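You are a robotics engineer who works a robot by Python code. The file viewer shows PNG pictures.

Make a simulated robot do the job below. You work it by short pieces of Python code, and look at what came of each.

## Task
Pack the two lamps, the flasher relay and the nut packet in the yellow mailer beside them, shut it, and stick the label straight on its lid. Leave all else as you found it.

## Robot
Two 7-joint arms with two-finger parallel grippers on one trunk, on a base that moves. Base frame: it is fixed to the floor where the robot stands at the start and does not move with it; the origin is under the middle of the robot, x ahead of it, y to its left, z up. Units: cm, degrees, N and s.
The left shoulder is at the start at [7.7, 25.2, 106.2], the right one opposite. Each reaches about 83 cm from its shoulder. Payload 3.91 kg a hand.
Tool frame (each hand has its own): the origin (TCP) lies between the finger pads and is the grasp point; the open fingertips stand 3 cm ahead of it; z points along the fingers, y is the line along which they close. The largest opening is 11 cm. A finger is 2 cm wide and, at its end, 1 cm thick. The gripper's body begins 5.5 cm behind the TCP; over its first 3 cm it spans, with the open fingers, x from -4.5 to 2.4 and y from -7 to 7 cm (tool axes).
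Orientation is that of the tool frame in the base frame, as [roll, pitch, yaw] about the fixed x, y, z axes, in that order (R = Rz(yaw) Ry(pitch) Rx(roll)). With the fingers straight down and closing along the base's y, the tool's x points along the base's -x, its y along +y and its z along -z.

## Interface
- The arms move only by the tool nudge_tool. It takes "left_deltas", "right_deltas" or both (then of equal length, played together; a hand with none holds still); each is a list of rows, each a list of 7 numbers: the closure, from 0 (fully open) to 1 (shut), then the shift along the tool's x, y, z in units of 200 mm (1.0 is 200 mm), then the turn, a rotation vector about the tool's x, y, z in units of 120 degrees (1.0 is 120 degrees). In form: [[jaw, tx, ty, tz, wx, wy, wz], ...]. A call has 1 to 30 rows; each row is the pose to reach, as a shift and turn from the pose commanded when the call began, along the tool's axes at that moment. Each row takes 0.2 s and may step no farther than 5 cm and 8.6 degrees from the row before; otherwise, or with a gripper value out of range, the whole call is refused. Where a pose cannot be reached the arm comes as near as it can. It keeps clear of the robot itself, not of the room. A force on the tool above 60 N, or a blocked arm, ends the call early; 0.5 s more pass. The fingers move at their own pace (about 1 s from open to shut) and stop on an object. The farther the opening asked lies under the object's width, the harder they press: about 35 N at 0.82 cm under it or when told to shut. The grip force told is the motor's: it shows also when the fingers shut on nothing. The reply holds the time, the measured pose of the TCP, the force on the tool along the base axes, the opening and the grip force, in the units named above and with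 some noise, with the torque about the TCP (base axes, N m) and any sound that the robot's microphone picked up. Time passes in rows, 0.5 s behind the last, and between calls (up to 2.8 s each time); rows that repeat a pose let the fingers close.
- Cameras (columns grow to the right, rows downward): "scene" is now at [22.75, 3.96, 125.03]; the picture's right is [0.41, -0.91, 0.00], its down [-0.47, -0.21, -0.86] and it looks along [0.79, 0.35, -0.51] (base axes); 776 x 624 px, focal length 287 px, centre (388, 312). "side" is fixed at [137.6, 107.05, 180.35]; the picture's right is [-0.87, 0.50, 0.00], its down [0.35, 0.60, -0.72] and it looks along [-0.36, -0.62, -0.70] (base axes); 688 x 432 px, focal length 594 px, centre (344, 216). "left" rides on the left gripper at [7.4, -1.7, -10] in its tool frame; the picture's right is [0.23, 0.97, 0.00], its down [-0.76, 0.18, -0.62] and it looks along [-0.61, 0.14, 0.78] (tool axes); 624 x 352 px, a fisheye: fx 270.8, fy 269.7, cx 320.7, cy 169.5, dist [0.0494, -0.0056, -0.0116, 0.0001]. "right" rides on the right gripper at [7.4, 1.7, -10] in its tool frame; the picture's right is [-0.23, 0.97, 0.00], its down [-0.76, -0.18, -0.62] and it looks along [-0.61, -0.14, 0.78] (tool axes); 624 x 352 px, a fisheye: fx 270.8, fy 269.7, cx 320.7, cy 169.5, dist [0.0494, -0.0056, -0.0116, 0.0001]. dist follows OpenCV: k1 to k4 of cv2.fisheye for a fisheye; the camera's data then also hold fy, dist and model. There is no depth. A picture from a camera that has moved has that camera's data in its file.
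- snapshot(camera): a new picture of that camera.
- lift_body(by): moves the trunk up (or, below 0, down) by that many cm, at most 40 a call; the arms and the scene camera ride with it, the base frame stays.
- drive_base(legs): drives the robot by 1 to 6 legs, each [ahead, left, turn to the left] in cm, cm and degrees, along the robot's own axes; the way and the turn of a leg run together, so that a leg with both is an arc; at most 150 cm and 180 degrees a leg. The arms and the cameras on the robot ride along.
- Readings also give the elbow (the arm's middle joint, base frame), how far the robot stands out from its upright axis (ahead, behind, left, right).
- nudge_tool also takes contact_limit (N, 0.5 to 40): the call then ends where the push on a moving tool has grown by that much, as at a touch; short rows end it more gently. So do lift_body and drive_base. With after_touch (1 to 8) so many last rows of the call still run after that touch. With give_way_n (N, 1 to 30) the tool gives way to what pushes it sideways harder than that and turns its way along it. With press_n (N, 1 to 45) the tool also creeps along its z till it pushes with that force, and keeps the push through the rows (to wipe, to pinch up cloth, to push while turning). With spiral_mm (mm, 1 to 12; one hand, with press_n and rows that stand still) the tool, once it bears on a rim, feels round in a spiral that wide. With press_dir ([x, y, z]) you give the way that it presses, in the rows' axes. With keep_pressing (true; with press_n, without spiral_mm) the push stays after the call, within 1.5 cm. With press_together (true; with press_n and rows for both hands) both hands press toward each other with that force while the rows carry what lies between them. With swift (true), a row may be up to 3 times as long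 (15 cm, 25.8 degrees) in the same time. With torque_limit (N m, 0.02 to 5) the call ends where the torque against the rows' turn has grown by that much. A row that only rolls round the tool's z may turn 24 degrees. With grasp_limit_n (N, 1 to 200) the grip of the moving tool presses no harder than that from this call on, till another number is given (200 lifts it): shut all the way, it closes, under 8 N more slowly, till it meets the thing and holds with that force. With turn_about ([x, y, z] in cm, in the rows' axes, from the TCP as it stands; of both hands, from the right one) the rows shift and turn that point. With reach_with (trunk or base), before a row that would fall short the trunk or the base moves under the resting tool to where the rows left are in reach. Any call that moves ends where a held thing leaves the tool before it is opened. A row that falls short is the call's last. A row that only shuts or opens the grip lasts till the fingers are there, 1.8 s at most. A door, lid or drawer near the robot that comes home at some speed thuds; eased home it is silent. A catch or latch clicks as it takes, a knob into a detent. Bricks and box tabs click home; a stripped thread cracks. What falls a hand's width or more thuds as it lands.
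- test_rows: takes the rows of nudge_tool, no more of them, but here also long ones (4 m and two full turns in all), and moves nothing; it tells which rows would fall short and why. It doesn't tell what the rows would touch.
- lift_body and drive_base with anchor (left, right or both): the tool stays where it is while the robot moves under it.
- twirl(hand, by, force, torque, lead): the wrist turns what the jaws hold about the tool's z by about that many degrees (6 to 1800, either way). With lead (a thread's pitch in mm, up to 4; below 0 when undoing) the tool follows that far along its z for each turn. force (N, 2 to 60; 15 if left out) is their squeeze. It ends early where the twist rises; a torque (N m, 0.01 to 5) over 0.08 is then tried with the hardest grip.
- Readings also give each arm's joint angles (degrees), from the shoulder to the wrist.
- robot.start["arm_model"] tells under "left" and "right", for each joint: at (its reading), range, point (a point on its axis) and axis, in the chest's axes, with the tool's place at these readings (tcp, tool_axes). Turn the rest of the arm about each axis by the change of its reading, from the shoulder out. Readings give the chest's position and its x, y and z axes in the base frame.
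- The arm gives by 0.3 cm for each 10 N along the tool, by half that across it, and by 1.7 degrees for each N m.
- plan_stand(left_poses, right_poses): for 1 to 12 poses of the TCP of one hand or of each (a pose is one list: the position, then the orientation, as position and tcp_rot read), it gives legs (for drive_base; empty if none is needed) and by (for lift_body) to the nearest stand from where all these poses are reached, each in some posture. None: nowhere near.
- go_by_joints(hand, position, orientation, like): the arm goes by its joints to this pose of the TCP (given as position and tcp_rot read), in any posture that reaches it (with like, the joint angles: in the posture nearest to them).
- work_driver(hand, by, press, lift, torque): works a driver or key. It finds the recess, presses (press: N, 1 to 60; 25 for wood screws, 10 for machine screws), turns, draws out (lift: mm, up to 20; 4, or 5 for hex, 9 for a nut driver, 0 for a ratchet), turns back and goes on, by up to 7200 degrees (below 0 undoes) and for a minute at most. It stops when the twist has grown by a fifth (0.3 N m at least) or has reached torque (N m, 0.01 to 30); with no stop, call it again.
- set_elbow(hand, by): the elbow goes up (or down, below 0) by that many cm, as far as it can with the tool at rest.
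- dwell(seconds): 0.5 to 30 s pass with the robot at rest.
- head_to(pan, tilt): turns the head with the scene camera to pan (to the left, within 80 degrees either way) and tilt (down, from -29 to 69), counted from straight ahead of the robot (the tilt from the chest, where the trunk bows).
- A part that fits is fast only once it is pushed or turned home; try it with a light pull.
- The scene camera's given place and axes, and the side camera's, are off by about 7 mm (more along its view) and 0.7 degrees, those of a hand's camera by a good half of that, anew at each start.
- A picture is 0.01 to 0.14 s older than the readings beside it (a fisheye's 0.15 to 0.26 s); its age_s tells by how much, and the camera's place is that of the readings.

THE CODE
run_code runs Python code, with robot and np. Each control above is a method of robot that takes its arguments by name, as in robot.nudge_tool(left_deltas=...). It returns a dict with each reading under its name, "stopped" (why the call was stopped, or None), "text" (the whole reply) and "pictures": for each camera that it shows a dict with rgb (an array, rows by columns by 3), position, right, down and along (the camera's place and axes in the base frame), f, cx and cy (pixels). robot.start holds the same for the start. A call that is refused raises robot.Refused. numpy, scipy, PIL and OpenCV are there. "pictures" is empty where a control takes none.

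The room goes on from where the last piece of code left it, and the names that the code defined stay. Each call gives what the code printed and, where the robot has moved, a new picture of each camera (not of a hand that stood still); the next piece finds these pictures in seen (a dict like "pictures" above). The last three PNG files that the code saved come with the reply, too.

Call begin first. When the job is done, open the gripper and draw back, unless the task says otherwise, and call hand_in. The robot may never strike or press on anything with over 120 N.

Request:
begin()

```text
The code runs in /workdir/runs/start0.
t: 0.0
left_position: [41.49, 43.15, 94.98]
left_tcp_rot: [180.0, 0.0, -180.0]
left_contact_force: [0.8, 0.2, -0.3]
left_wrist_torque: [-0.02, -0.01, 0.01]
left_opening: 10.99
left_grip_force: 0.0
left_joint angles: [79.1, 73.7, -25.2, 116.0, 89.6, -115.2, 35.7]
left_elbow: [17.1, 56.63, 101.08]
right_position: [46.66, 2.48, 94.62]
right_tcp_rot: [179.9, 0.0, 180.0]
right_contact_force: [-0.4, -0.2, 0.4]
right_wrist_torque: [-0.01, 0.01, 0.04]
right_opening: 11.0
right_grip_force: 0.1
right_joint angles: [111.2, 4.5, -64.2, 93.4, 79.4, -115.2, 84.0]
right_elbow: [40.77, -25.12, 101.41]
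trunk travel left (down, up): [-32.5, 18.9]
robot x, y, heading: [0.09, 0.06, 0.3]
stands out: [51.5, 31.1, 64.4, 32.2]
chest position: [6.01, 0.08, 107.31]
chest axes: [[0.8457, 0.0, -0.5337], [0.0, 1.0, 0.0], [0.5337, 0.0, 0.8457]]
head pan, tilt: [24.0, 30.6]
at 0 s; pictures: scene, right, left, side
```

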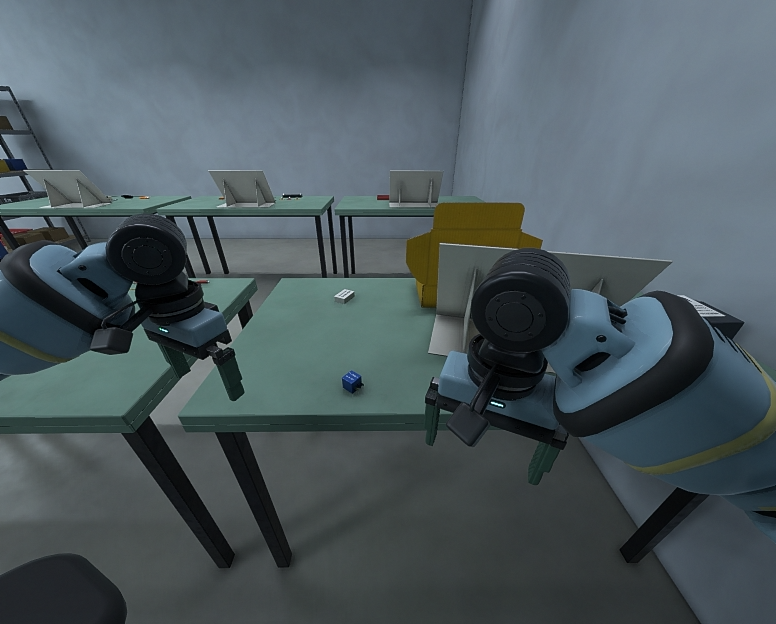

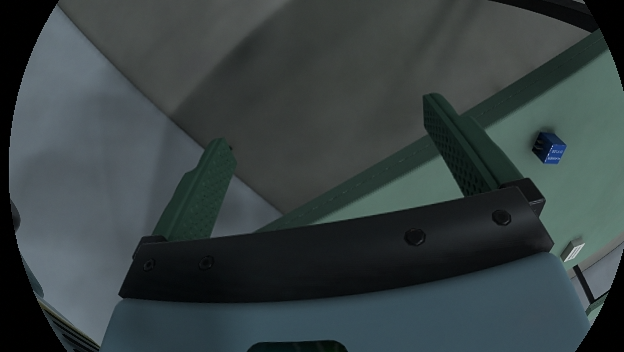

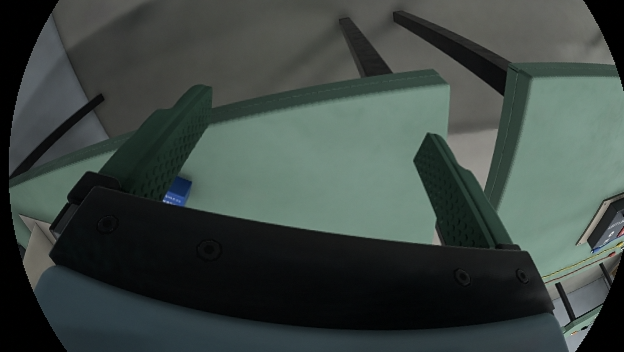

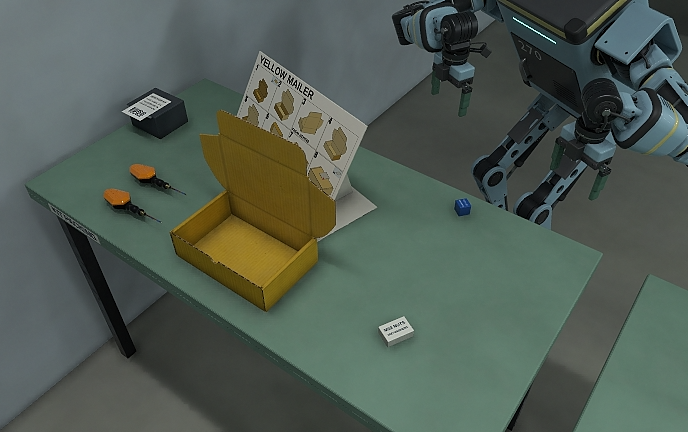

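```python
from PIL import Image
import cv2
print(robot.start.keys())
for k,v in robot.start.items():
    if k not in('pictures','text'): print(k,v)
P=robot.start['pictures']
for k,v in P.items():
    print(k,{a:b for a,b in v.items() if a!='rgb'})
def crop(pic,box,s,name):
    im=Image.fromarray(pic['rgb'] if isinstance(pic,dict) else pic).crop(box)
    im=im.resize((int(im.width*s),int(im.height*s)),Image.LANCZOS); im.save(name)
crop(P['side'],(90,40,400,330),4,'a.png')
crop(P['side'],(0,0,688,432),2,'b.png')
```

```text
dict_keys(['stopped', 'text', 't', 'left_position', 'left_tcp_rot', 'left_contact_force', 'left_wrist_torque', 'left_opening', 'left_grip_force', 'left_joint angles', 'left_elbow', 'right_position', 'right_tcp_rot', 'right_contact_force', 'right_wrist_torque', 'right_opening', 'right_grip_force', 'right_joint angles', 'right_elbow', 'trunk travel left (down, up)', 'robot x, y, heading', 'stands out', 'chest position', 'chest axes', 'head pan, tilt', 'pictures', 'arm_model'])
stopped None
t 0.0
left_position [41.49, 43.15, 94.98]
left_tcp_rot [180.0, 0.0, -180.0]
left_contact_force [0.8, 0.2, -0.3]
left_wrist_torque [-0.02, -0.01, 0.01]
left_opening 10.99
left_grip_force 0.0
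left_joint angles [79.1, 73.7, -25.2, 116.0, 89.6, -115.2, 35.7]
left_elbow [17.1, 56.63, 101.08]
right_position [46.66, 2.48, 94.62]
right_tcp_rot [179.9, 0.0, 180.0]
right_contact_force [-0.4, -0.2, 0.4]
right_wrist_torque [-0.01, 0.01, 0.04]
right_opening 11.0
right_grip_force 0.1
right_joint angles [111.2, 4.5, -64.2, 93.4, 79.4, -115.2, 84.0]
right_elbow [40.77, -25.12, 101.41]
trunk travel left (down, up) [-32.5, 18.9]
robot x, y, heading [0.09, 0.06, 0.3]
stands out [51.5, 31.1, 64.4, 32.2]
chest position [6.01, 0.08, 107.31]
chest axes [[0.8457, 0.0, -0.5337], [0.0, 1.0, 0.0], [0.5337, 0.0, 0.8457]]
head pan, tilt [24.0, 30.6]
arm_model {'left': {'at': [79.06, 73.75, -25.22, 115.96, 89.63, -115.17, 35.66], 'range': [[-66.0, 170.0], [-23.0, 147.0], [-147.0, 147.0], [2.0, 144.0], [-164.0, 164.0], [-115.0, 115.0], [-172.0, 172.0]], 'point': [[2.0, 18.2, 0.0], [2.0, 25.2, 0.0], [4.74, 34.78, -0.53], [12.86, 56.79, 0.66], [18.24, 54.04, 8.98], [26.5, 43.02, 24.69], [29.43, 43.02, 20.04]], 'axis': [[0.0, -1.0, 0.0], [0.1897, 0.0, 0.9818], [-0.2748, -0.96, 0.0531], [0.7719, -0.2532, -0.5831], [-0.3951, 0.5275, -0.7521], [-0.493, -0.8126, -0.3109], [-0.5336, 0.0001, 0.8458]], 'slides': [False, False, False, False, False, False, False], 'tcp': [36.63, 43.02, 8.62], 'tool_axes': [[-0.8458, -0.0002, -0.5336], [-0.0001, 1.0, -0.0002], [0.5336, -0.0001, -0.8458]]}, 'right': {'at': [111.16, 4.51, -64.15, 93.37, 79.39, -115.17, 84.02], 'range': [[-66.0, 170.0], [-23.0, 147.0], [-147.0, 147.0], [2.0, 144.0], [-164.0, 164.0], [-115.0, 115.0], [-172.0, 172.0]], 'point': [[2.0, -18.2, 0.0], [2.0, -25.2, 0.0], [11.28, -25.99, 3.59], [32.67, -25.13, 13.27], [34.0, -16.35, 18.46], [30.95, 2.45, 27.03], [33.89, 2.45, 22.37]], 'axis': [[0.0, -1.0, 0.0], [0.3609, 0.0, -0.9326], [0.9297,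 -0.0787, 0.3598], [-0.3568, -0.4346, 0.8269], [-0.1459, 0.9003, 0.4102], [0.8412, -0.1053, 0.5303], [0.5332, -0.0005, -0.846]], 'slides': [False, False, False, False, False, False, False], 'tcp': [41.08, 2.44, 10.95], 'tool_axes': [[-0.846, 0.0012, -0.5332], [0.0013, 1.0, 0.0002], [0.5332, -0.0005, -0.846]]}}
scene {'position': array([ 22.75,   3.96, 125.03]), 'right': array([ 0.4071, -0.9134,  0.    ]), 'down': array([-0.4655, -0.2075, -0.8604]), 'along': array([ 0.7859,  0.3503, -0.5096]), 'f': 286.8, 'cx': 388.0, 'cy': 312.0, 'age_s': 0.09}
right {'position': array([ 39.09,   4.35, 104.6 ]), 'right': array([ 0.228 ,  0.9737, -0.001 ]), 'down': array([ 0.762 , -0.1778,  0.6226]), 'along': array([ 0.606 , -0.1427, -0.7825]), 'f': 270.8, 'cx': 320.7, 'cy': 169.5, 'fy': 269.7, 'dist': array([ 0.0494, -0.0056, -0.0116,  0.0001]), 'model': 'fisheye', 'age_s': 0.235}
left {'position': array([ 34.13,  41.32, 104.97]), 'right': array([-0.2278,  0.9737,  0.001 ]), 'down': array([0.7626, 0.1778, 0.6219]), 'along': array([ 0.6054,  0.1424, -0.783 ]), 'f': 270.8, 'cx': 320.7, 'cy': 169.5, 'fy': 269.7, 'dist': array([ 0.0494, -0.0056, -0.0116,  0.0001]), 'model': 'fisheye', 'age_s': 0.219}
side {'position': array([137.6 , 107.05, 180.35]), 'right': array([-0.868 ,  0.4966,  0.    ]), 'down': array([ 0.3456,  0.604 , -0.7181]), 'along': array([-0.3566, -0.6233, -0.6959]), 'f': 593.5, 'cx': 344.0, 'cy': 216.0, 'age_s': 0.101}
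at 0 s; pictures: a.png, b.png
```

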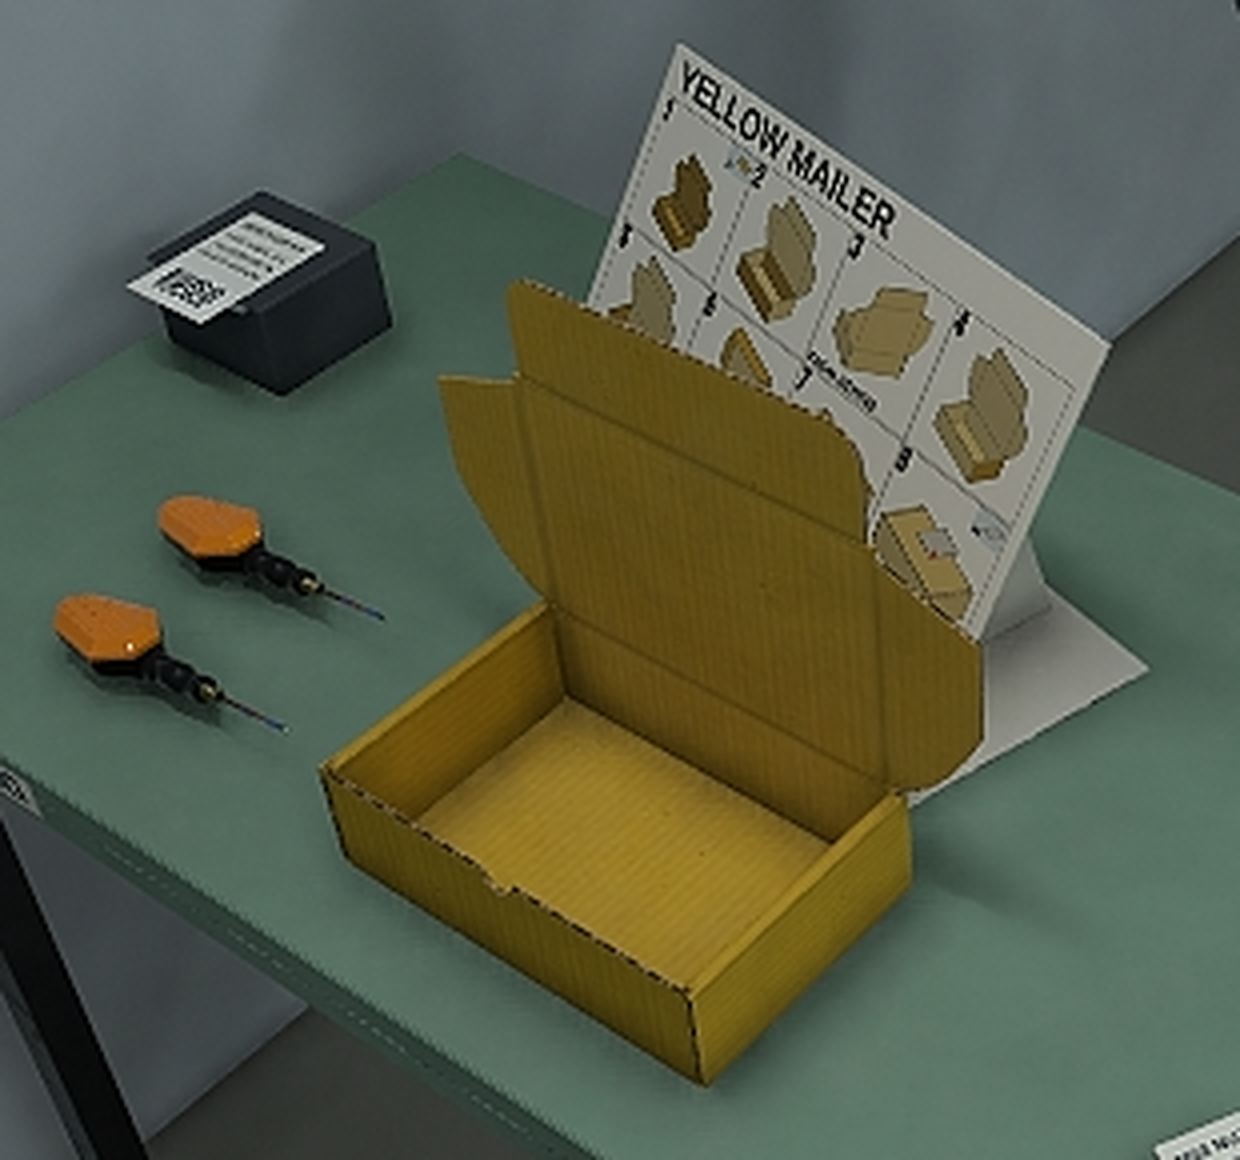

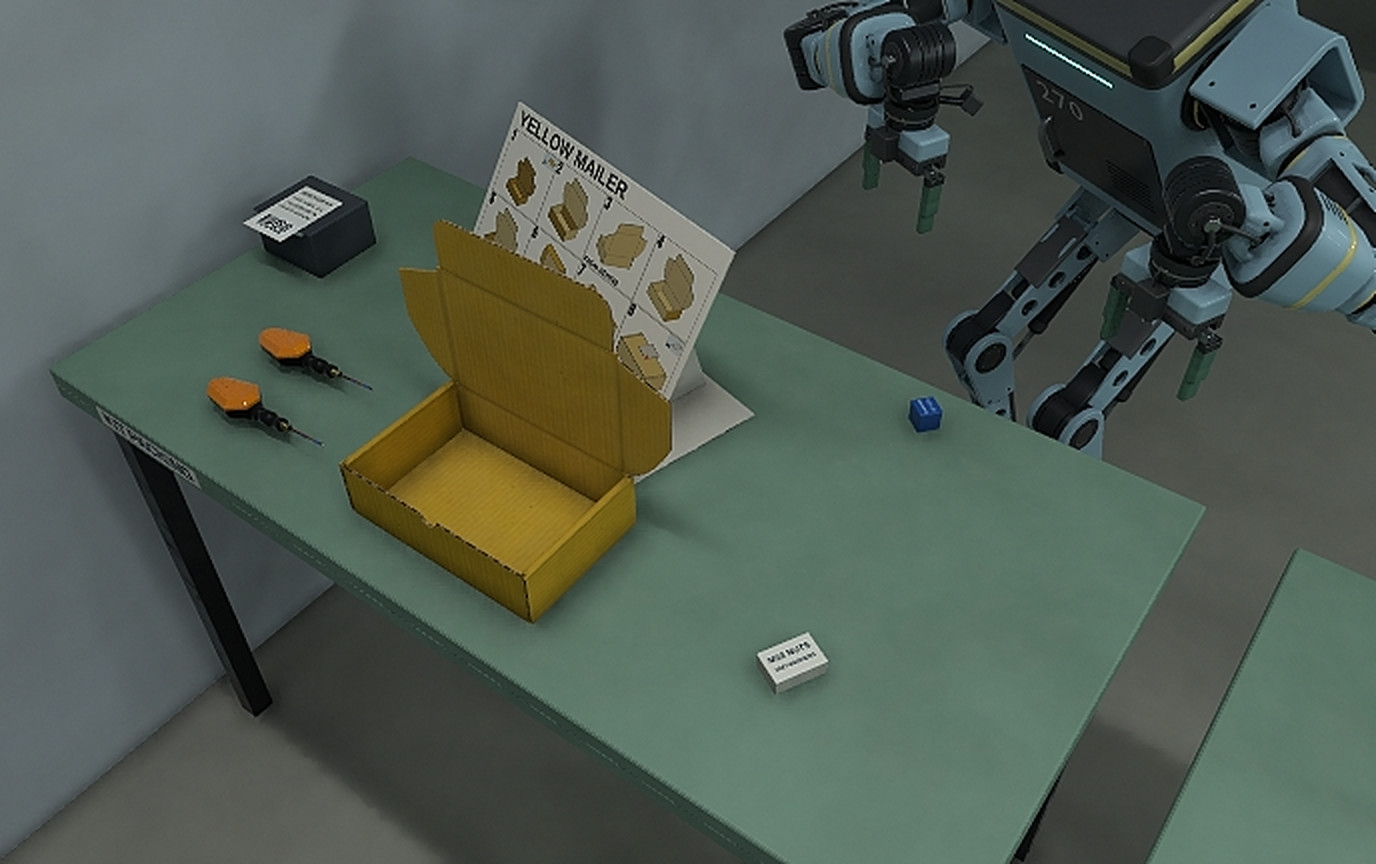

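```python
from scipy.spatial.transform import Rotation as Rot
def ray(pic,u,v):
    if pic.get('model')=='fisheye':
        K=np.array([[pic['f'],0,pic['cx']],[0,pic['fy'],pic['cy']],[0,0,1]])
        xd=(u-pic['cx'])/pic['f']; yd=(v-pic['cy'])/pic['fy']
        td=np.hypot(xd,yd); th=td; k=pic['dist']
        for _ in range(30):
            f=th*(1+k[0]*th**2+k[1]*th**4+k[2]*th**6+k[3]*th**8)-td
            df=1+3*k[0]*th**2+5*k[1]*th**4+7*k[2]*th**6+9*k[3]*th**8
            th-=f/df
        s=np.sin(th)/max(td,1e-9)
        d=np.array([xd*s,yd*s,np.cos(th)])
    else:
        d=np.array([(u-pic['cx'])/pic['f'],(v-pic['cy'])/pic['f'],1.])
    w=d[0]*np.array(pic['right'])+d[1]*np.array(pic['down'])+d[2]*np.array(pic['along'])
    return np.array(pic['position'],float),w/np.linalg.norm(w)
def onz(pic,u,v,z):
    o,d=ray(pic,u,v); return o+d*(z-o[2])/d[2]
def proj(pic,p):
    q=np.array(p,float)-pic['position']
    x,y,z=q@pic['right'],q@pic['down'],q@pic['along']
    if pic.get('model')=='fisheye':
        r=np.hypot(x,y); th=np.arctan2(r,z); k=pic['dist']
        td=th*(1+k[0]*th**2+k[1]*th**4+k[2]*th**6+k[3]*th**8)
        return np.array([pic['cx']+pic['f']*td*x/max(r,1e-9),pic['cy']+pic['fy']*td*y/max(r,1e-9)])
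    return np.array([pic['cx']+pic['f']*x/z,pic['cy']+pic['f']*y/z])
def tri(*obs):
    A=np.zeros((3,3));b=np.zeros(3);L=[]
    for pic,u,v in obs:
        o,d=ray(pic,u,v);M=np.eye(3)-np.outer(d,d);A+=M;b+=M@o;L.append((o,M))
    p=np.linalg.solve(A,b)
    return p,[round(float(np.linalg.norm(M@(p-o))),2) for o,M in L]
np.set_printoptions(precision=2,suppress=True,linewidth=160)
S0=P['scene'];D0=P['side']
print('relay',tri((S0,352,381),(D0,462.5,206)))
print('nuts',tri((S0,344,295),(D0,396,328)))
print('corner',tri((S0,180,417),(D0,602,253.5)))
print('corner2',tri((S0,255,279),(D0,648.5,274.5)))
print('board',tri((S0,440,243),(D0,367.5,126)),tri((S0,671,261),(D0,260,51)))
views={}
for pan,tilt in [(75,20),(-75,20),(0,10)]:
    r=robot.head_to(pan=pan,tilt=tilt)
    pic=r['pictures'].get('scene') or robot.snapshot(camera='scene')['pictures']['scene']
    views[pan]=pic
    Image.fromarray(pic['rgb']).save(f'h{pan}.png')
    print({a:b for a,b in pic.items() if a!='rgb'})
```

```text
relay (array([60.34, 29.46, 81.47]), [0.38, 0.38])
nuts (array([93.95, 51.66, 81.54]), [0.03, 0.03])
corner (array([40.49, 56.48, 79.01]), [0.23, 0.23])
corner2 (array([64.51, 68.81, 98.25]), [9.32, 9.32])
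board (array([ 81.64,  18.61, 106.32]), [0.53, 0.53]) (array([ 88.17, -22.31, 106.31]), [0.41, 0.41])
{'position': array([ 16.47,   9.74, 126.88]), 'right': array([ 0.97, -0.26,  0.  ]), 'down': array([-0.09, -0.33, -0.94]), 'along': array([ 0.24,  0.91, -0.34]), 'f': 286.8, 'cx': 388.0, 'cy': 312.0, 'age_s': 0.115}
{'position': array([ 16.48,  -9.73, 126.87]), 'right': array([-0.97, -0.26,  0.  ]), 'down': array([-0.09,  0.33, -0.94]), 'along': array([ 0.24, -0.91, -0.34]), 'f': 286.8, 'cx': 388.0, 'cy': 312.0, 'age_s': 0.101}
{'position': array([ 23.97,  -0.01, 128.64]), 'right': array([-0., -1.,  0.]), 'down': array([-0.17,  0.  , -0.98]), 'along': array([ 0.98, -0.  , -0.17]), 'f': 286.8, 'cx': 388.0, 'cy': 312.0, 'age_s': 0.107}
at 6 s; pictures: scene, side, h75.png, h-75.png, h0.png
```

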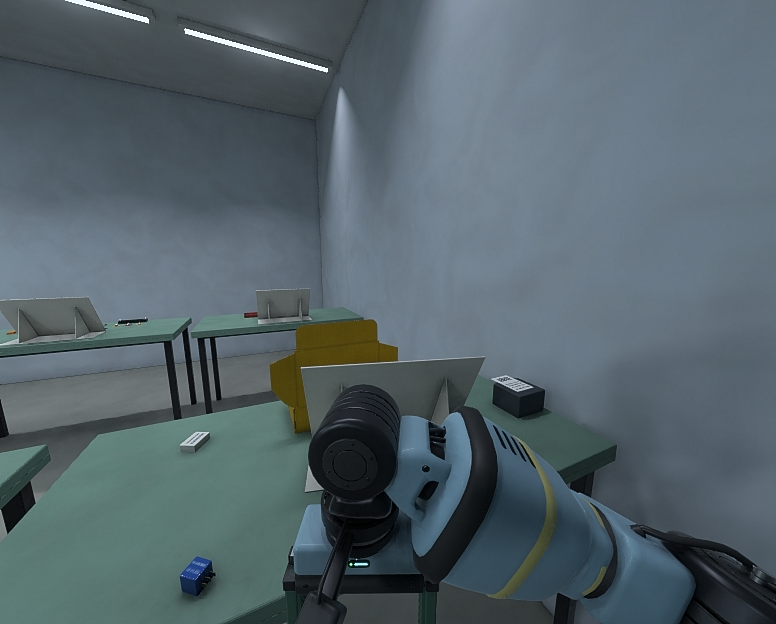

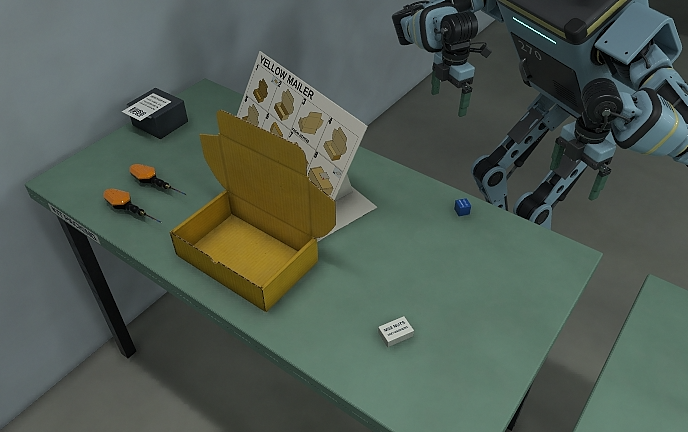

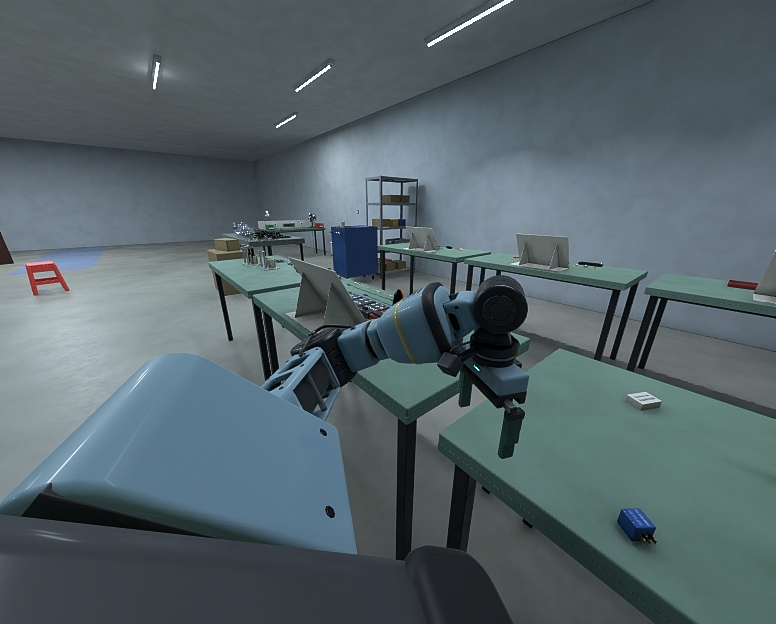

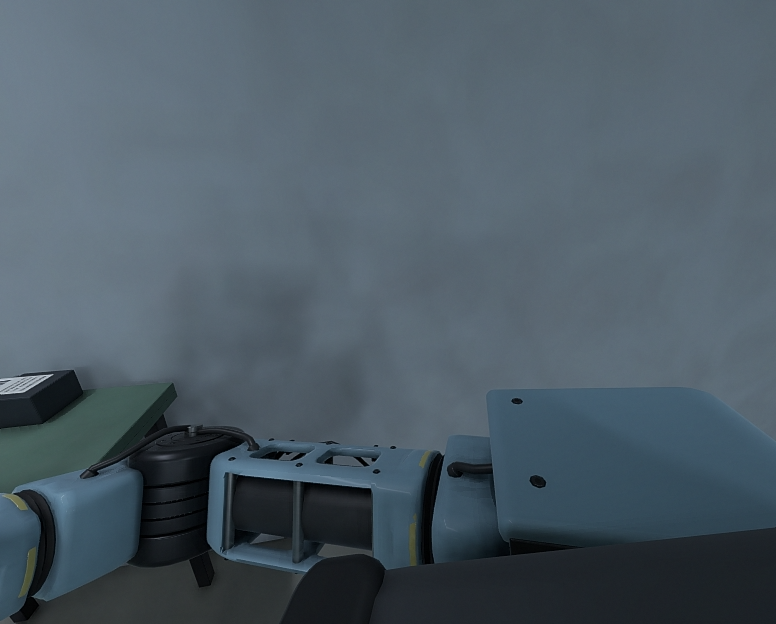

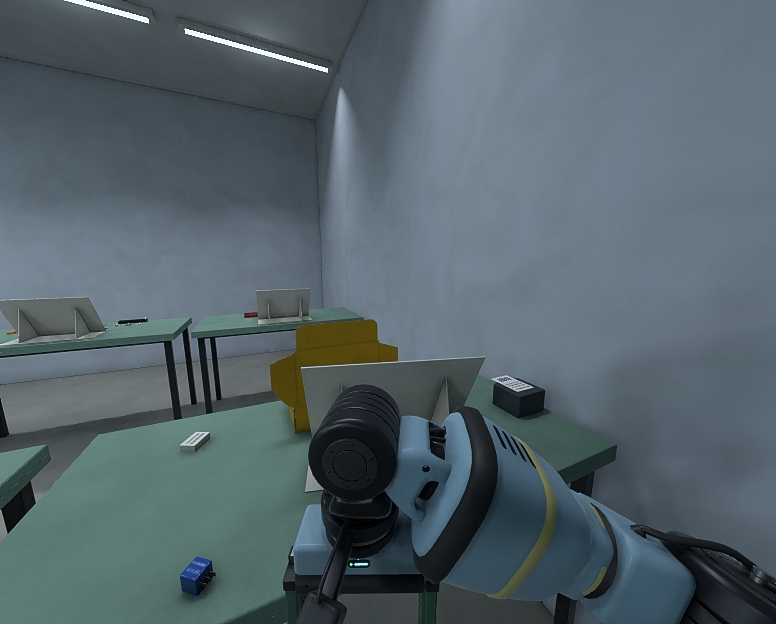

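```python
zt=79.5
for n,(u,v) in dict(fw=(25.5,186),bw=(205,79),bl=(602,253.5),n=(648.5,274.5),frontedge=(392,431),leftedge=(508,420)).items():
    print(n,onz(D0,u,v,zt))
H=views[75]
for n,(u,v) in dict(bl=(440,433),fl=(560,349),t2br=(405,408),t2fr=(529,338),t2bl=(251,295),t3bl=(208,263),t3br=(246,290),t3fl=(272,256),r2_a=(645,287),r2_b=(636,282),r2_b2=(648,272),r2_c=(465,260),r2_d=(458,259),r2_e=(379,247),far1=(232,243),far2=(305,240)).items():
    print(n,onz(H,u,v,zt))
for n,(u,v) in dict(stool=(35,295),stool2=(68,291),t3leg=(231,340),boxes=(226,294),boxes2=(240,293),shelf=(383,288),cab=(345,283),cab2=(376,280)).items():
    print(n,onz(H,u,v,0))
for n,(u,v) in dict(fl=(281,279),r2a=(335,211),r2b=(327,211),r2c=(157,211)).items():
    print(n,onz(S0,u,v,zt))
crop(H,(180,160,480,360),4,'a.png')
```

```text
fw [151.63 -33.66  79.5 ]
bw [ 93.26 -60.17  79.5 ]
bl [40.72 56.81 79.5 ]
n [36.59 66.41 79.5 ]
frontedge [105.78  68.62  79.5 ]
leftedge [86.5  77.26 79.5 ]
bl [40.9  56.08 79.5 ]
fl [99.45 82.49 79.5 ]
t2br [35.99 66.22 79.5 ]
t2fr [95.24 93.14 79.5 ]
t2bl [-18.97 183.89  79.5 ]
t3bl [-74.83 304.52  79.5 ]
t3br [-23.81 196.28  79.5 ]
t3fl [-22.82 332.45  79.5 ]
r2_a [220.09 138.48  79.5 ]
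r2_b [228.2  149.84  79.5 ]
r2_b2 [270.94 171.81  79.5 ]
r2_c [159.79 258.42  79.5 ]
r2_d [156.02 265.37  79.5 ]
r2_e [102.   374.81  79.5 ]
far1 [-90.95 472.37  79.5 ]
far2 [  9.74 487.52  79.5 ]
stool [-401.37  562.33    0.  ]
stool2 [-369.16  577.21    0.  ]
t3leg [-69.91 307.51   0.  ]
boxes [-117.2   492.11    0.  ]
boxes2 [-97.2  492.57   0.  ]
shelf [128.91 463.36   0.  ]
cab [ 71.3  514.06   0.  ]
cab2 [130.04 521.9    0.  ]
fl [98.99 83.24 79.5 ]
r2a [215.49 134.46  79.5 ]
r2b [212.99 140.08  79.5 ]
r2c [159.81 259.39  79.5 ]
at 6 s; pictures: a.png
```

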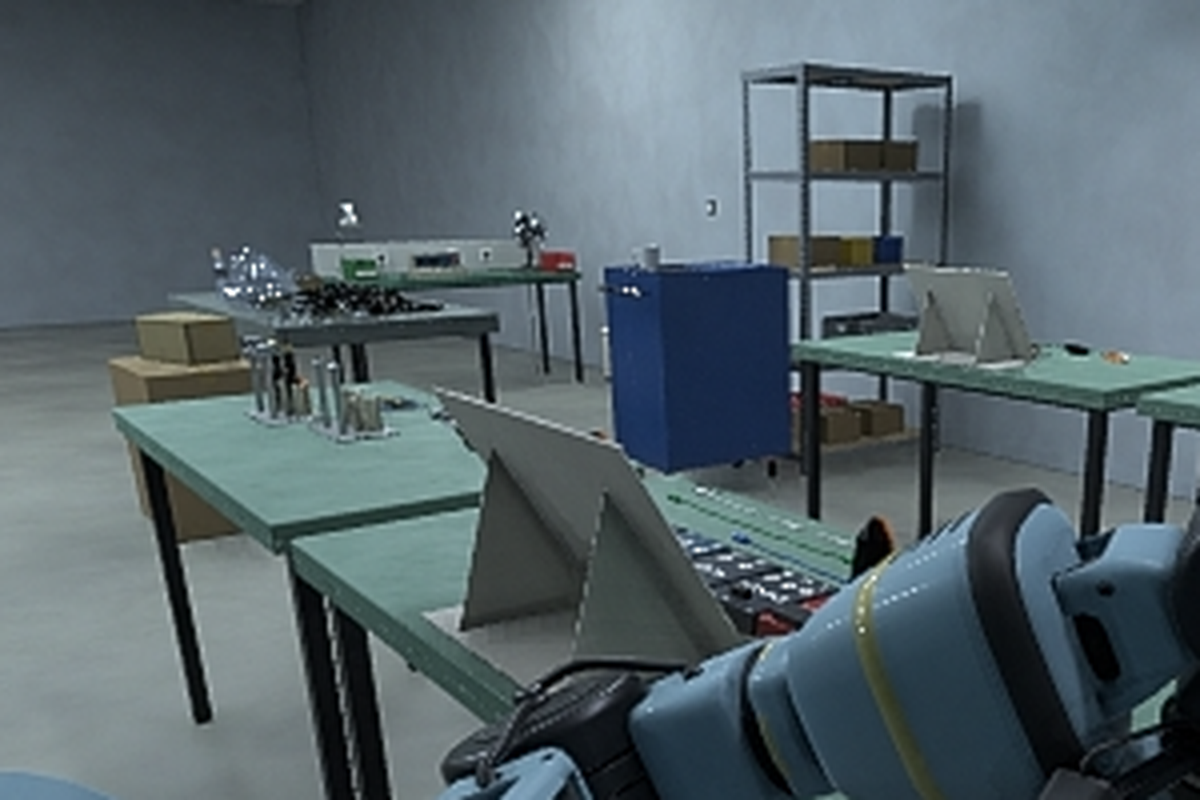

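```python
LAST={}
def upd(r):
    global LAST
    for k,v in r.items():
        if k not in('pictures',): LAST[k]=v
    return r
upd(robot.start)
JAW={'left':0.0,'right':0.0}
def RM(rpy): return Rot.from_euler('xyz',rpy,degrees=True).as_matrix()
def RPY(M): return Rot.from_matrix(M).as_euler('xyz',degrees=True)
def pose(h): return np.array(LAST[h+'_position'],float),RM(LAST[h+'_tcp_rot'])
def jw(op): return float(np.clip(1-op/11.0,0,1))
def brief(r,hs=('left','right')):
    if r.get('stopped'): print('STOPPED:',r['stopped'])
    for h in hs:
        print(h,'p',r[h+'_position'],'rot',r[h+'_tcp_rot'],'F',r[h+'_contact_force'],'T',r[h+'_wrist_torque'],'open',r[h+'_opening'],'grip',r[h+'_grip_force'])
    for k in r:
        if 'sound' in k or 'hear' in k: print(k,r[k])
def interp(p0,R0,p1,R1,step=3.0,astep=7.0,nmin=1):
    rv=Rot.from_matrix(R0.T@R1).as_rotvec()
    n=max(nmin,int(np.ceil(np.linalg.norm(p1-p0)/step)),int(np.ceil(np.degrees(np.linalg.norm(rv))/astep)))
    return [(p0+(p1-p0)*i/n,R0@Rot.from_rotvec(rv*i/n).as_matrix()) for i in range(1,n+1)]
def torows(h,poses,jaw=None,base=None):
    p0,R0=base if base is not None else pose(h)
    rows=[]
    for i,(p,M) in enumerate(poses):
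        j=JAW[h] if jaw is None else (jaw[i] if hasattr(jaw,'__len__') else jaw)
        t=R0.T@(p-p0)/20; w=np.degrees(Rot.from_matrix(R0.T@M).as_rotvec())/120
        rows.append([float(j)]+[float(x) for x in t]+[float(x) for x in w])
    return rows
def runposes(h,poses,jaw=None,quiet=False,**kw):
    r=None
    for i in range(0,len(poses),30):
        rows=torows(h,poses[i:i+30],jaw if not hasattr(jaw,'__len__') else jaw[i:i+30])
        r=upd(robot.nudge_tool(**{h+'_deltas':rows},**kw)); JAW[h]=rows[-1][0]
        if r['stopped']: break
    if not quiet: brief(r,(h,))
    return r
def move(h,p=None,M=None,jaw=None,step=3.0,astep=7.0,quiet=False,**kw):
    p0,R0=pose(h)
    p=p0 if p is None else np.array(p,float); M=R0 if M is None else M
    r=runposes(h,interp(p0,R0,p,M,step,astep),jaw,quiet,**kw)
    if not r['stopped']:
        p1,R1=pose(h); e=np.linalg.norm(p1-p); ea=np.degrees(Rot.from_matrix(R1.T@M).magnitude())
        if e>0.4 or ea>1.5: print('  !! off by %.2f cm %.1f deg'%(e,ea))
    return r
def rel(h,d,jaw=None,**kw):
    p0,R0=pose(h); return move(h,p0+np.array(d,float),R0,jaw,**kw)
def grip(h,op,n=2,quiet=False,**kw):
    JAW[h]=jw(op)
    r=upd(robot.nudge_tool(**{h+'_deltas':[[JAW[h],0,0,0,0,0,0]]*n},**kw))
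    if not quiet: brief(r,(h,))
    return r
def snap(c):
    r=robot.snapshot(camera=c); return r['pictures'][c]
def down(yaw): # fingers down, camera looks toward heading yaw
    return Rot.from_euler('z',yaw,degrees=True).as_matrix()@np.diag([-1.,1,-1])
def test(h,p,M):
    p0,R0=pose(h)
    r=robot.test_rows(**{h+'_deltas':torows(h,[(np.array(p,float),M)])}); print(r['text'])
upd(robot.head_to(pan=35,tilt=45))
r=move('left',[55,31,95],down(20))
print(r['text'])
L=snap('left'); S=snap('scene')
u=proj(S,[60.3,29.5,81]);print(u)
crop(S,(u[0]-40,u[1]-40,u[0]+40,u[1]+40),8,'a.png')
```

```text
left p [55.1, 30.72, 95.13] rot [-180.0, 0.1, -159.8] F [-1.1, -0.6, 0.1] T [-0.02, -0.02, 0.01] open 10.99 grip 0.1
t: 9.5
left_position: [55.1, 30.72, 95.13]
left_tcp_rot: [-180.0, 0.1, -159.8]
left_contact_force: [-1.1, -0.6, 0.1]
left_wrist_torque: [-0.02, -0.02, 0.01]
left_opening: 10.99
left_grip_force: 0.1
left_joint angles: [121.1, 49.9, -73.9, 93.0, 89.9, -105.0, 63.2]
left_elbow: [31.4, 48.75, 106.34]
right_position: [46.56, 2.4, 94.71]
right_tcp_rot: [179.9, 0.0, 180.0]
right_contact_force: [-0.3, -0.9, -0.5]
right_wrist_torque: [-0.01, 0.05, 0.01]
right_opening: 11.0
right_grip_force: 0.0
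right_joint angles: [111.8, 4.4, -63.7, 93.3, 79.7, -115.6, 84.2]
right_elbow: [40.66, -24.81, 100.99]
left joints allow a turn about the tool's z of: [230.0, -110.0]
trunk travel left (down, up): [-32.5, 18.9]
robot x, y, heading: [0.09, 0.06, 0.3]
stands out: [60.4, 31.2, 56.3, 32.1]
chest position: [6.1, 0.08, 106.88]
chest axes: [[0.8435, 0.0, -0.5372], [-0.0001, 1.0, -0.0001], [0.5372, 0.0001, 0.8435]]
head pan, tilt: [35.1, 44.9]
[399.51 296.4 ]
at 9 s; pictures: scene, left, side, a.png
```

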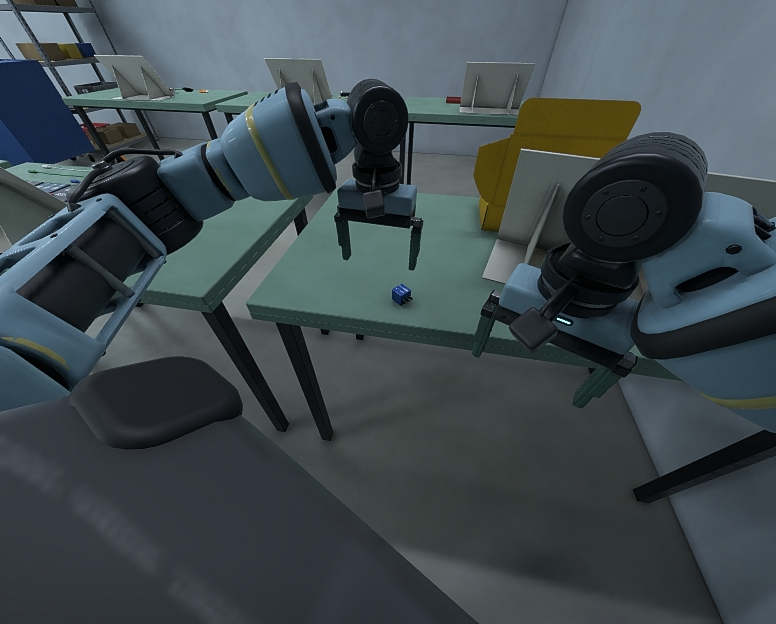

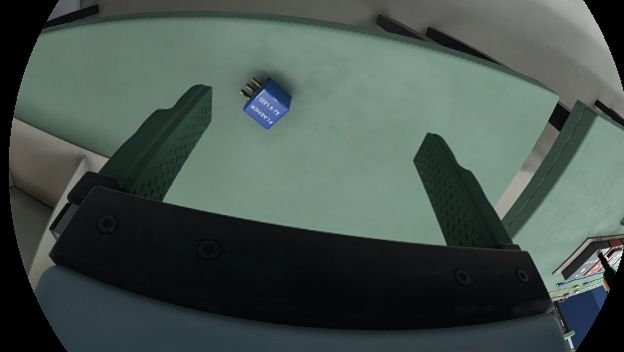

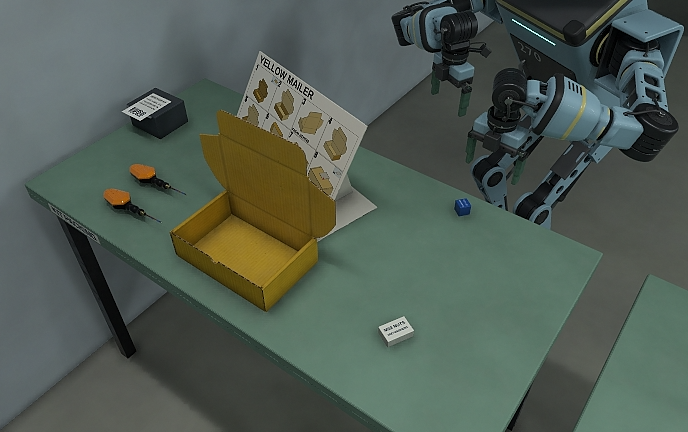

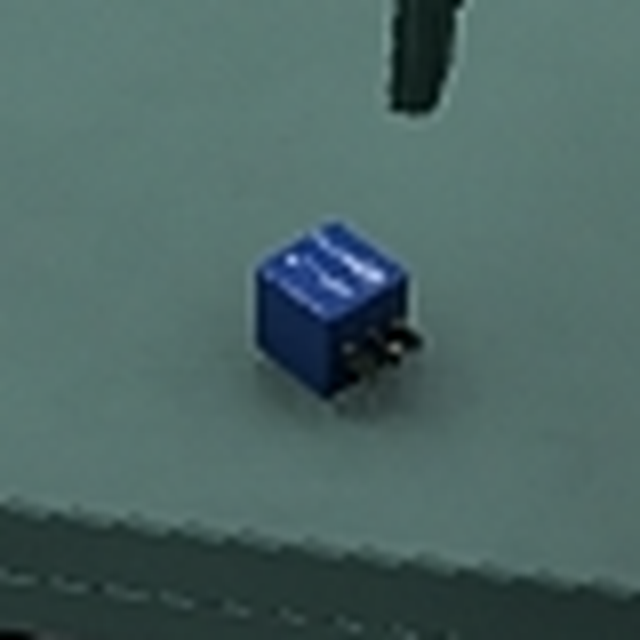

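```python
from PIL import ImageDraw
def zoom(pic,box,s,name,pts=None,gamma=1.0,grid=10,lines=None):
    box=[int(round(b)) for b in box]
    a=pic['rgb']
    if gamma!=1: a=(255*(a/255.)**gamma).astype(np.uint8)
    im=Image.fromarray(a).crop(box); im=im.resize((int(im.width*s),int(im.height*s)),Image.BICUBIC)
    d=ImageDraw.Draw(im)
    T=lambda u,v:((u+0.5-box[0])*s,(v+0.5-box[1])*s)
    if grid:
        for u in range((box[0]//grid+1)*grid,box[2],grid):
            x,_=T(u,0); d.line([x,0,x,7],fill=(255,255,0)); d.text((x+2,7),str(u),fill=(255,255,0))
        for v in range((box[1]//grid+1)*grid,box[3],grid):
            _,y=T(0,v); d.line([0,y,7,y],fill=(255,255,0)); d.text((9,y-5),str(v),fill=(255,255,0))
    for p in (pts if pts is not None else []):
        x,y=T(*proj(pic,p)); d.ellipse([x-3,y-3,x+3,y+3],outline=(255,0,0))
    for ln in (lines or []):
        q=[]
        for a_,b_ in zip(ln[:-1],ln[1:]):
            for t in np.linspace(0,1,12): q.append(T(*proj(pic,np.array(a_)*(1-t)+np.array(b_)*t)))
        d.line(q,fill=(255,0,0),width=1)
    im.save(name)
    ZB[name]=(pic,box,s)
ZB={}
def Z(name,x,y):
    pic,box,s=ZB[name]; return (pic,x/s+box[0]-0.5,y/s+box[1]-0.5)
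zoom(L,(225,60,305,140),10,'a.png')
zoom(S,(380,275,425,315),16,'b.png')
zoom(D0,(445,190,480,225),20,'c.png')
```

```text
at 9 s; pictures: a.png, b.png, c.png
```

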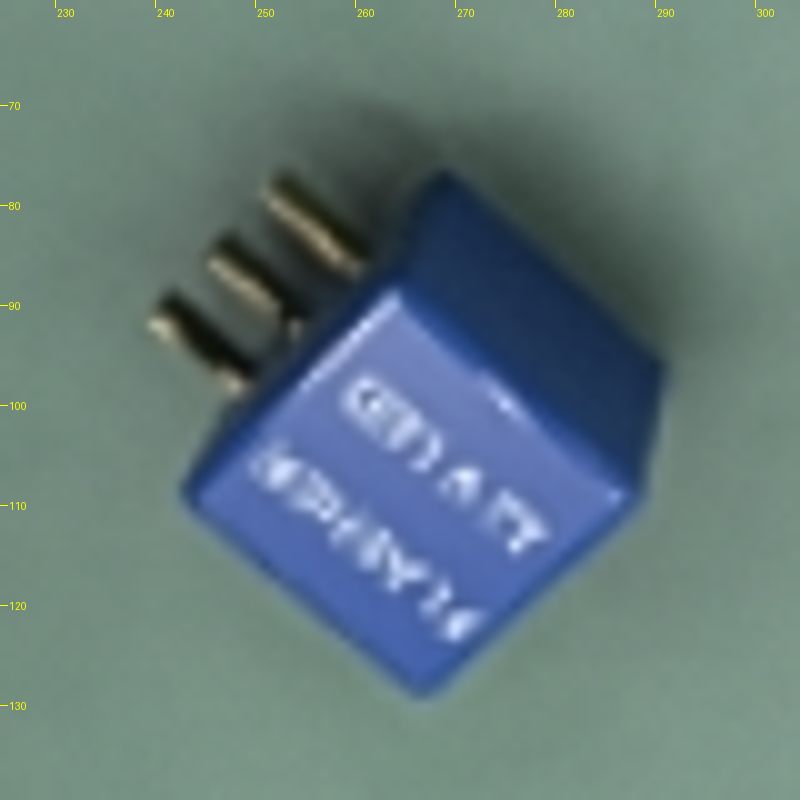

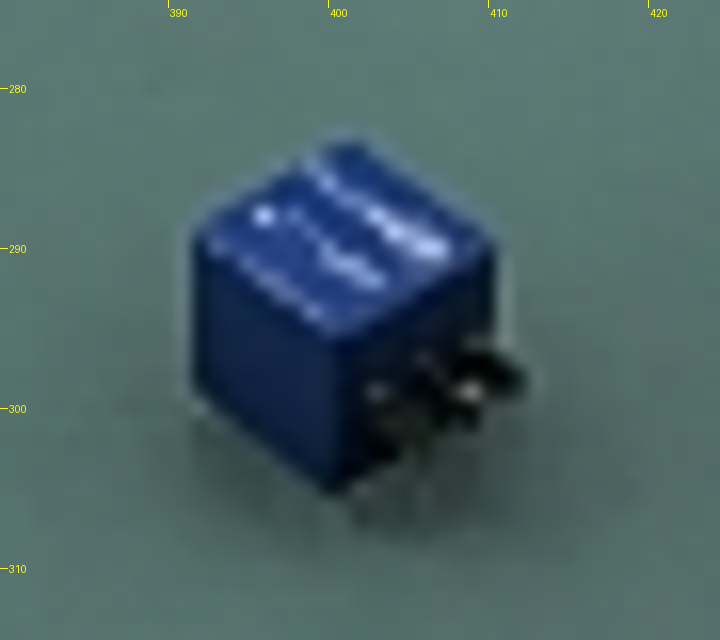

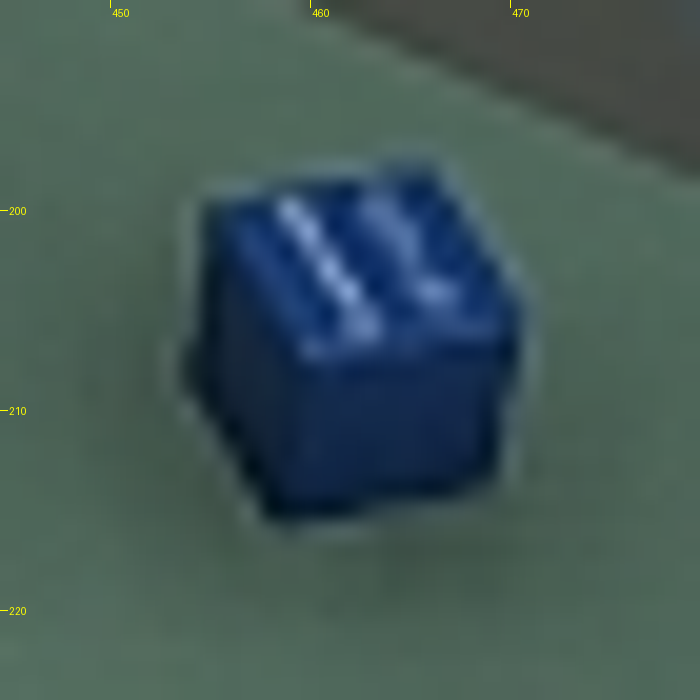

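```python
c=[]
for a,b,d in [((398,285),(333,335),(437,160)),((645,495),(192,232),(525,335)),((425,703),(352,135),(305,365)),((178,495),(498,238),(203,200))]:
    p=tri(Z('a.png',*a),Z('b.png',*b),Z('c.png',*d));print(p, tri(Z('a.png',*a),Z('b.png',*b)),onz(*Z('a.png',*a),82.8));c.append(p[0])
c=np.array(c);print(c.mean(0),[np.linalg.norm(c[i]-c[i-1]) for i in range(4)])
e=(c[1]-c[0])+(c[2]-c[3]);print(np.degrees(np.arctan2(e[1],e[0])))
print(tri(Z('a.png',443,168),Z('b.png',330,495)),tri(Z('a.png',668,365),Z('b.png',192,392)))
```

```text
(array([58.51, 28.07, 82.83]), [0.82, 0.36, 0.71]) (array([57.71, 27.4 , 84.37]), [0.28, 0.28]) [58.64 27.26 82.8 ]
(array([59.36, 30.93, 82.52]), [0.74, 0.4, 0.66]) (array([58.42, 30.07, 84.19]), [0.23, 0.23]) [59.26 30.14 82.8 ]
(array([62.18, 30.2 , 82.75]), [0.76, 0.31, 0.67]) (array([61.12, 29.39, 84.36]), [0.25, 0.25]) [62.31 29.44 82.8 ]
(array([61.39, 27.28, 82.87]), [0.84, 0.38, 0.67]) (array([60.26, 26.62, 84.59]), [0.27, 0.27]) [61.56 26.44 82.8 ]
[60.36 29.12 82.74] [np.float64(2.9830562233181745), np.float64(2.997708180572762), np.float64(2.9176656960851637), np.float64(3.024719982989594)]
74.09879864238127
(array([57.67, 27.3 , 81.7 ]), [0.3, 0.3]) (array([58.41, 30.01, 81.46]), [0.25, 0.25])
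at 9 s; pictures: none, as the robot has not moved
```

```python
L1=L
move('left',[60.4,28.6,90],down(74),jaw=jw(7))
robot.dwell(seconds=0.5)
L2=snap('left')
u=proj(L2,[60.4,28.6,82]);print(u)
zoom(L2,(u[0]-50,u[1]-50,u[0]+50,u[1]+50),8,'b.png',pts=c)
```

```text
left p [60.41, 28.72, 89.85] rot [179.7, -0.1, -106.2] F [-0.4, 0.2, 0.0] T [0.02, 0.01, 0.0] open 6.99 grip 0.1
[318.47  94.36]
at 12 s; pictures: scene, left, side, b.png
```

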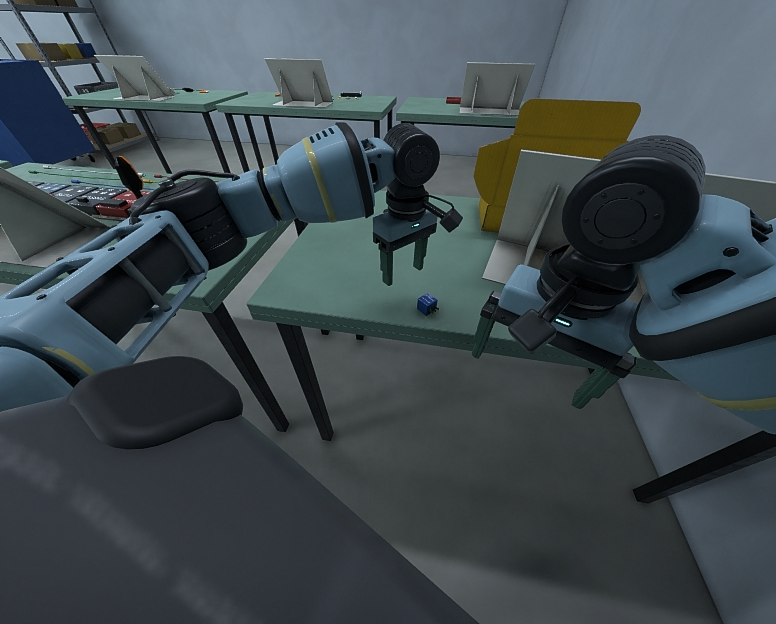

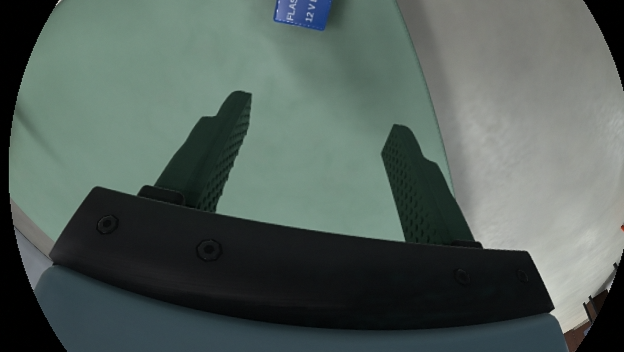

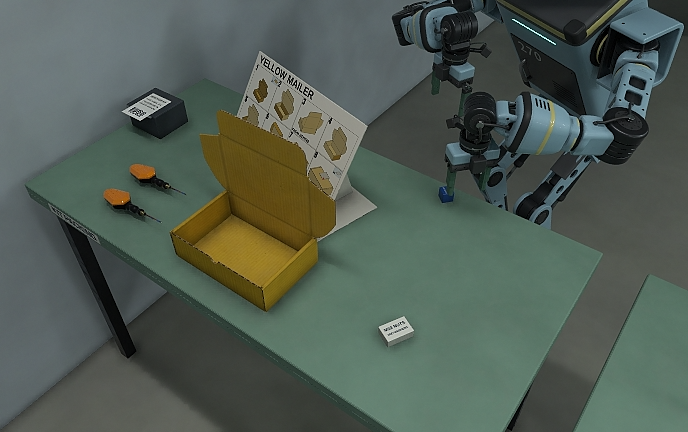

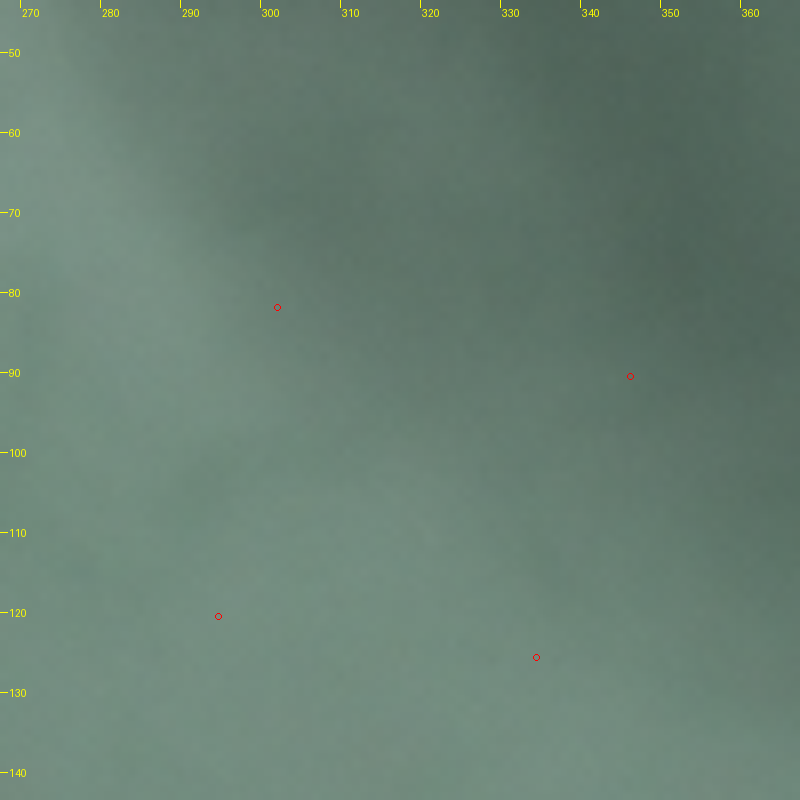

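```python
D=snap('side');S=snap('scene')
print(tri((D,446.5,194),(S,427,303)))
print(onz(L2,303,12,82.8))
move('left',[59,21.5,91],down(74))
upd(robot.dwell(seconds=0.5))
L3=snap('left')
u=proj(L3,[59,22.5,82]);print(u)
zoom(L3,(u[0]-50,u[1]-50,u[0]+50,u[1]+50),8,'b.png')
```

```text
(array([61.09, 23.82, 81.47]), [0.53, 0.53])
[60.96 22.77 82.8 ]
left p [59.05, 21.43, 90.99] rot [-179.6, -0.1, -106.0] F [0.0, -0.5, 0.8] T [-0.02, 0.0, 0.02] open 6.99 grip 0.1
[321.48 102.42]
at 14 s; pictures: scene, left, side, b.png
```

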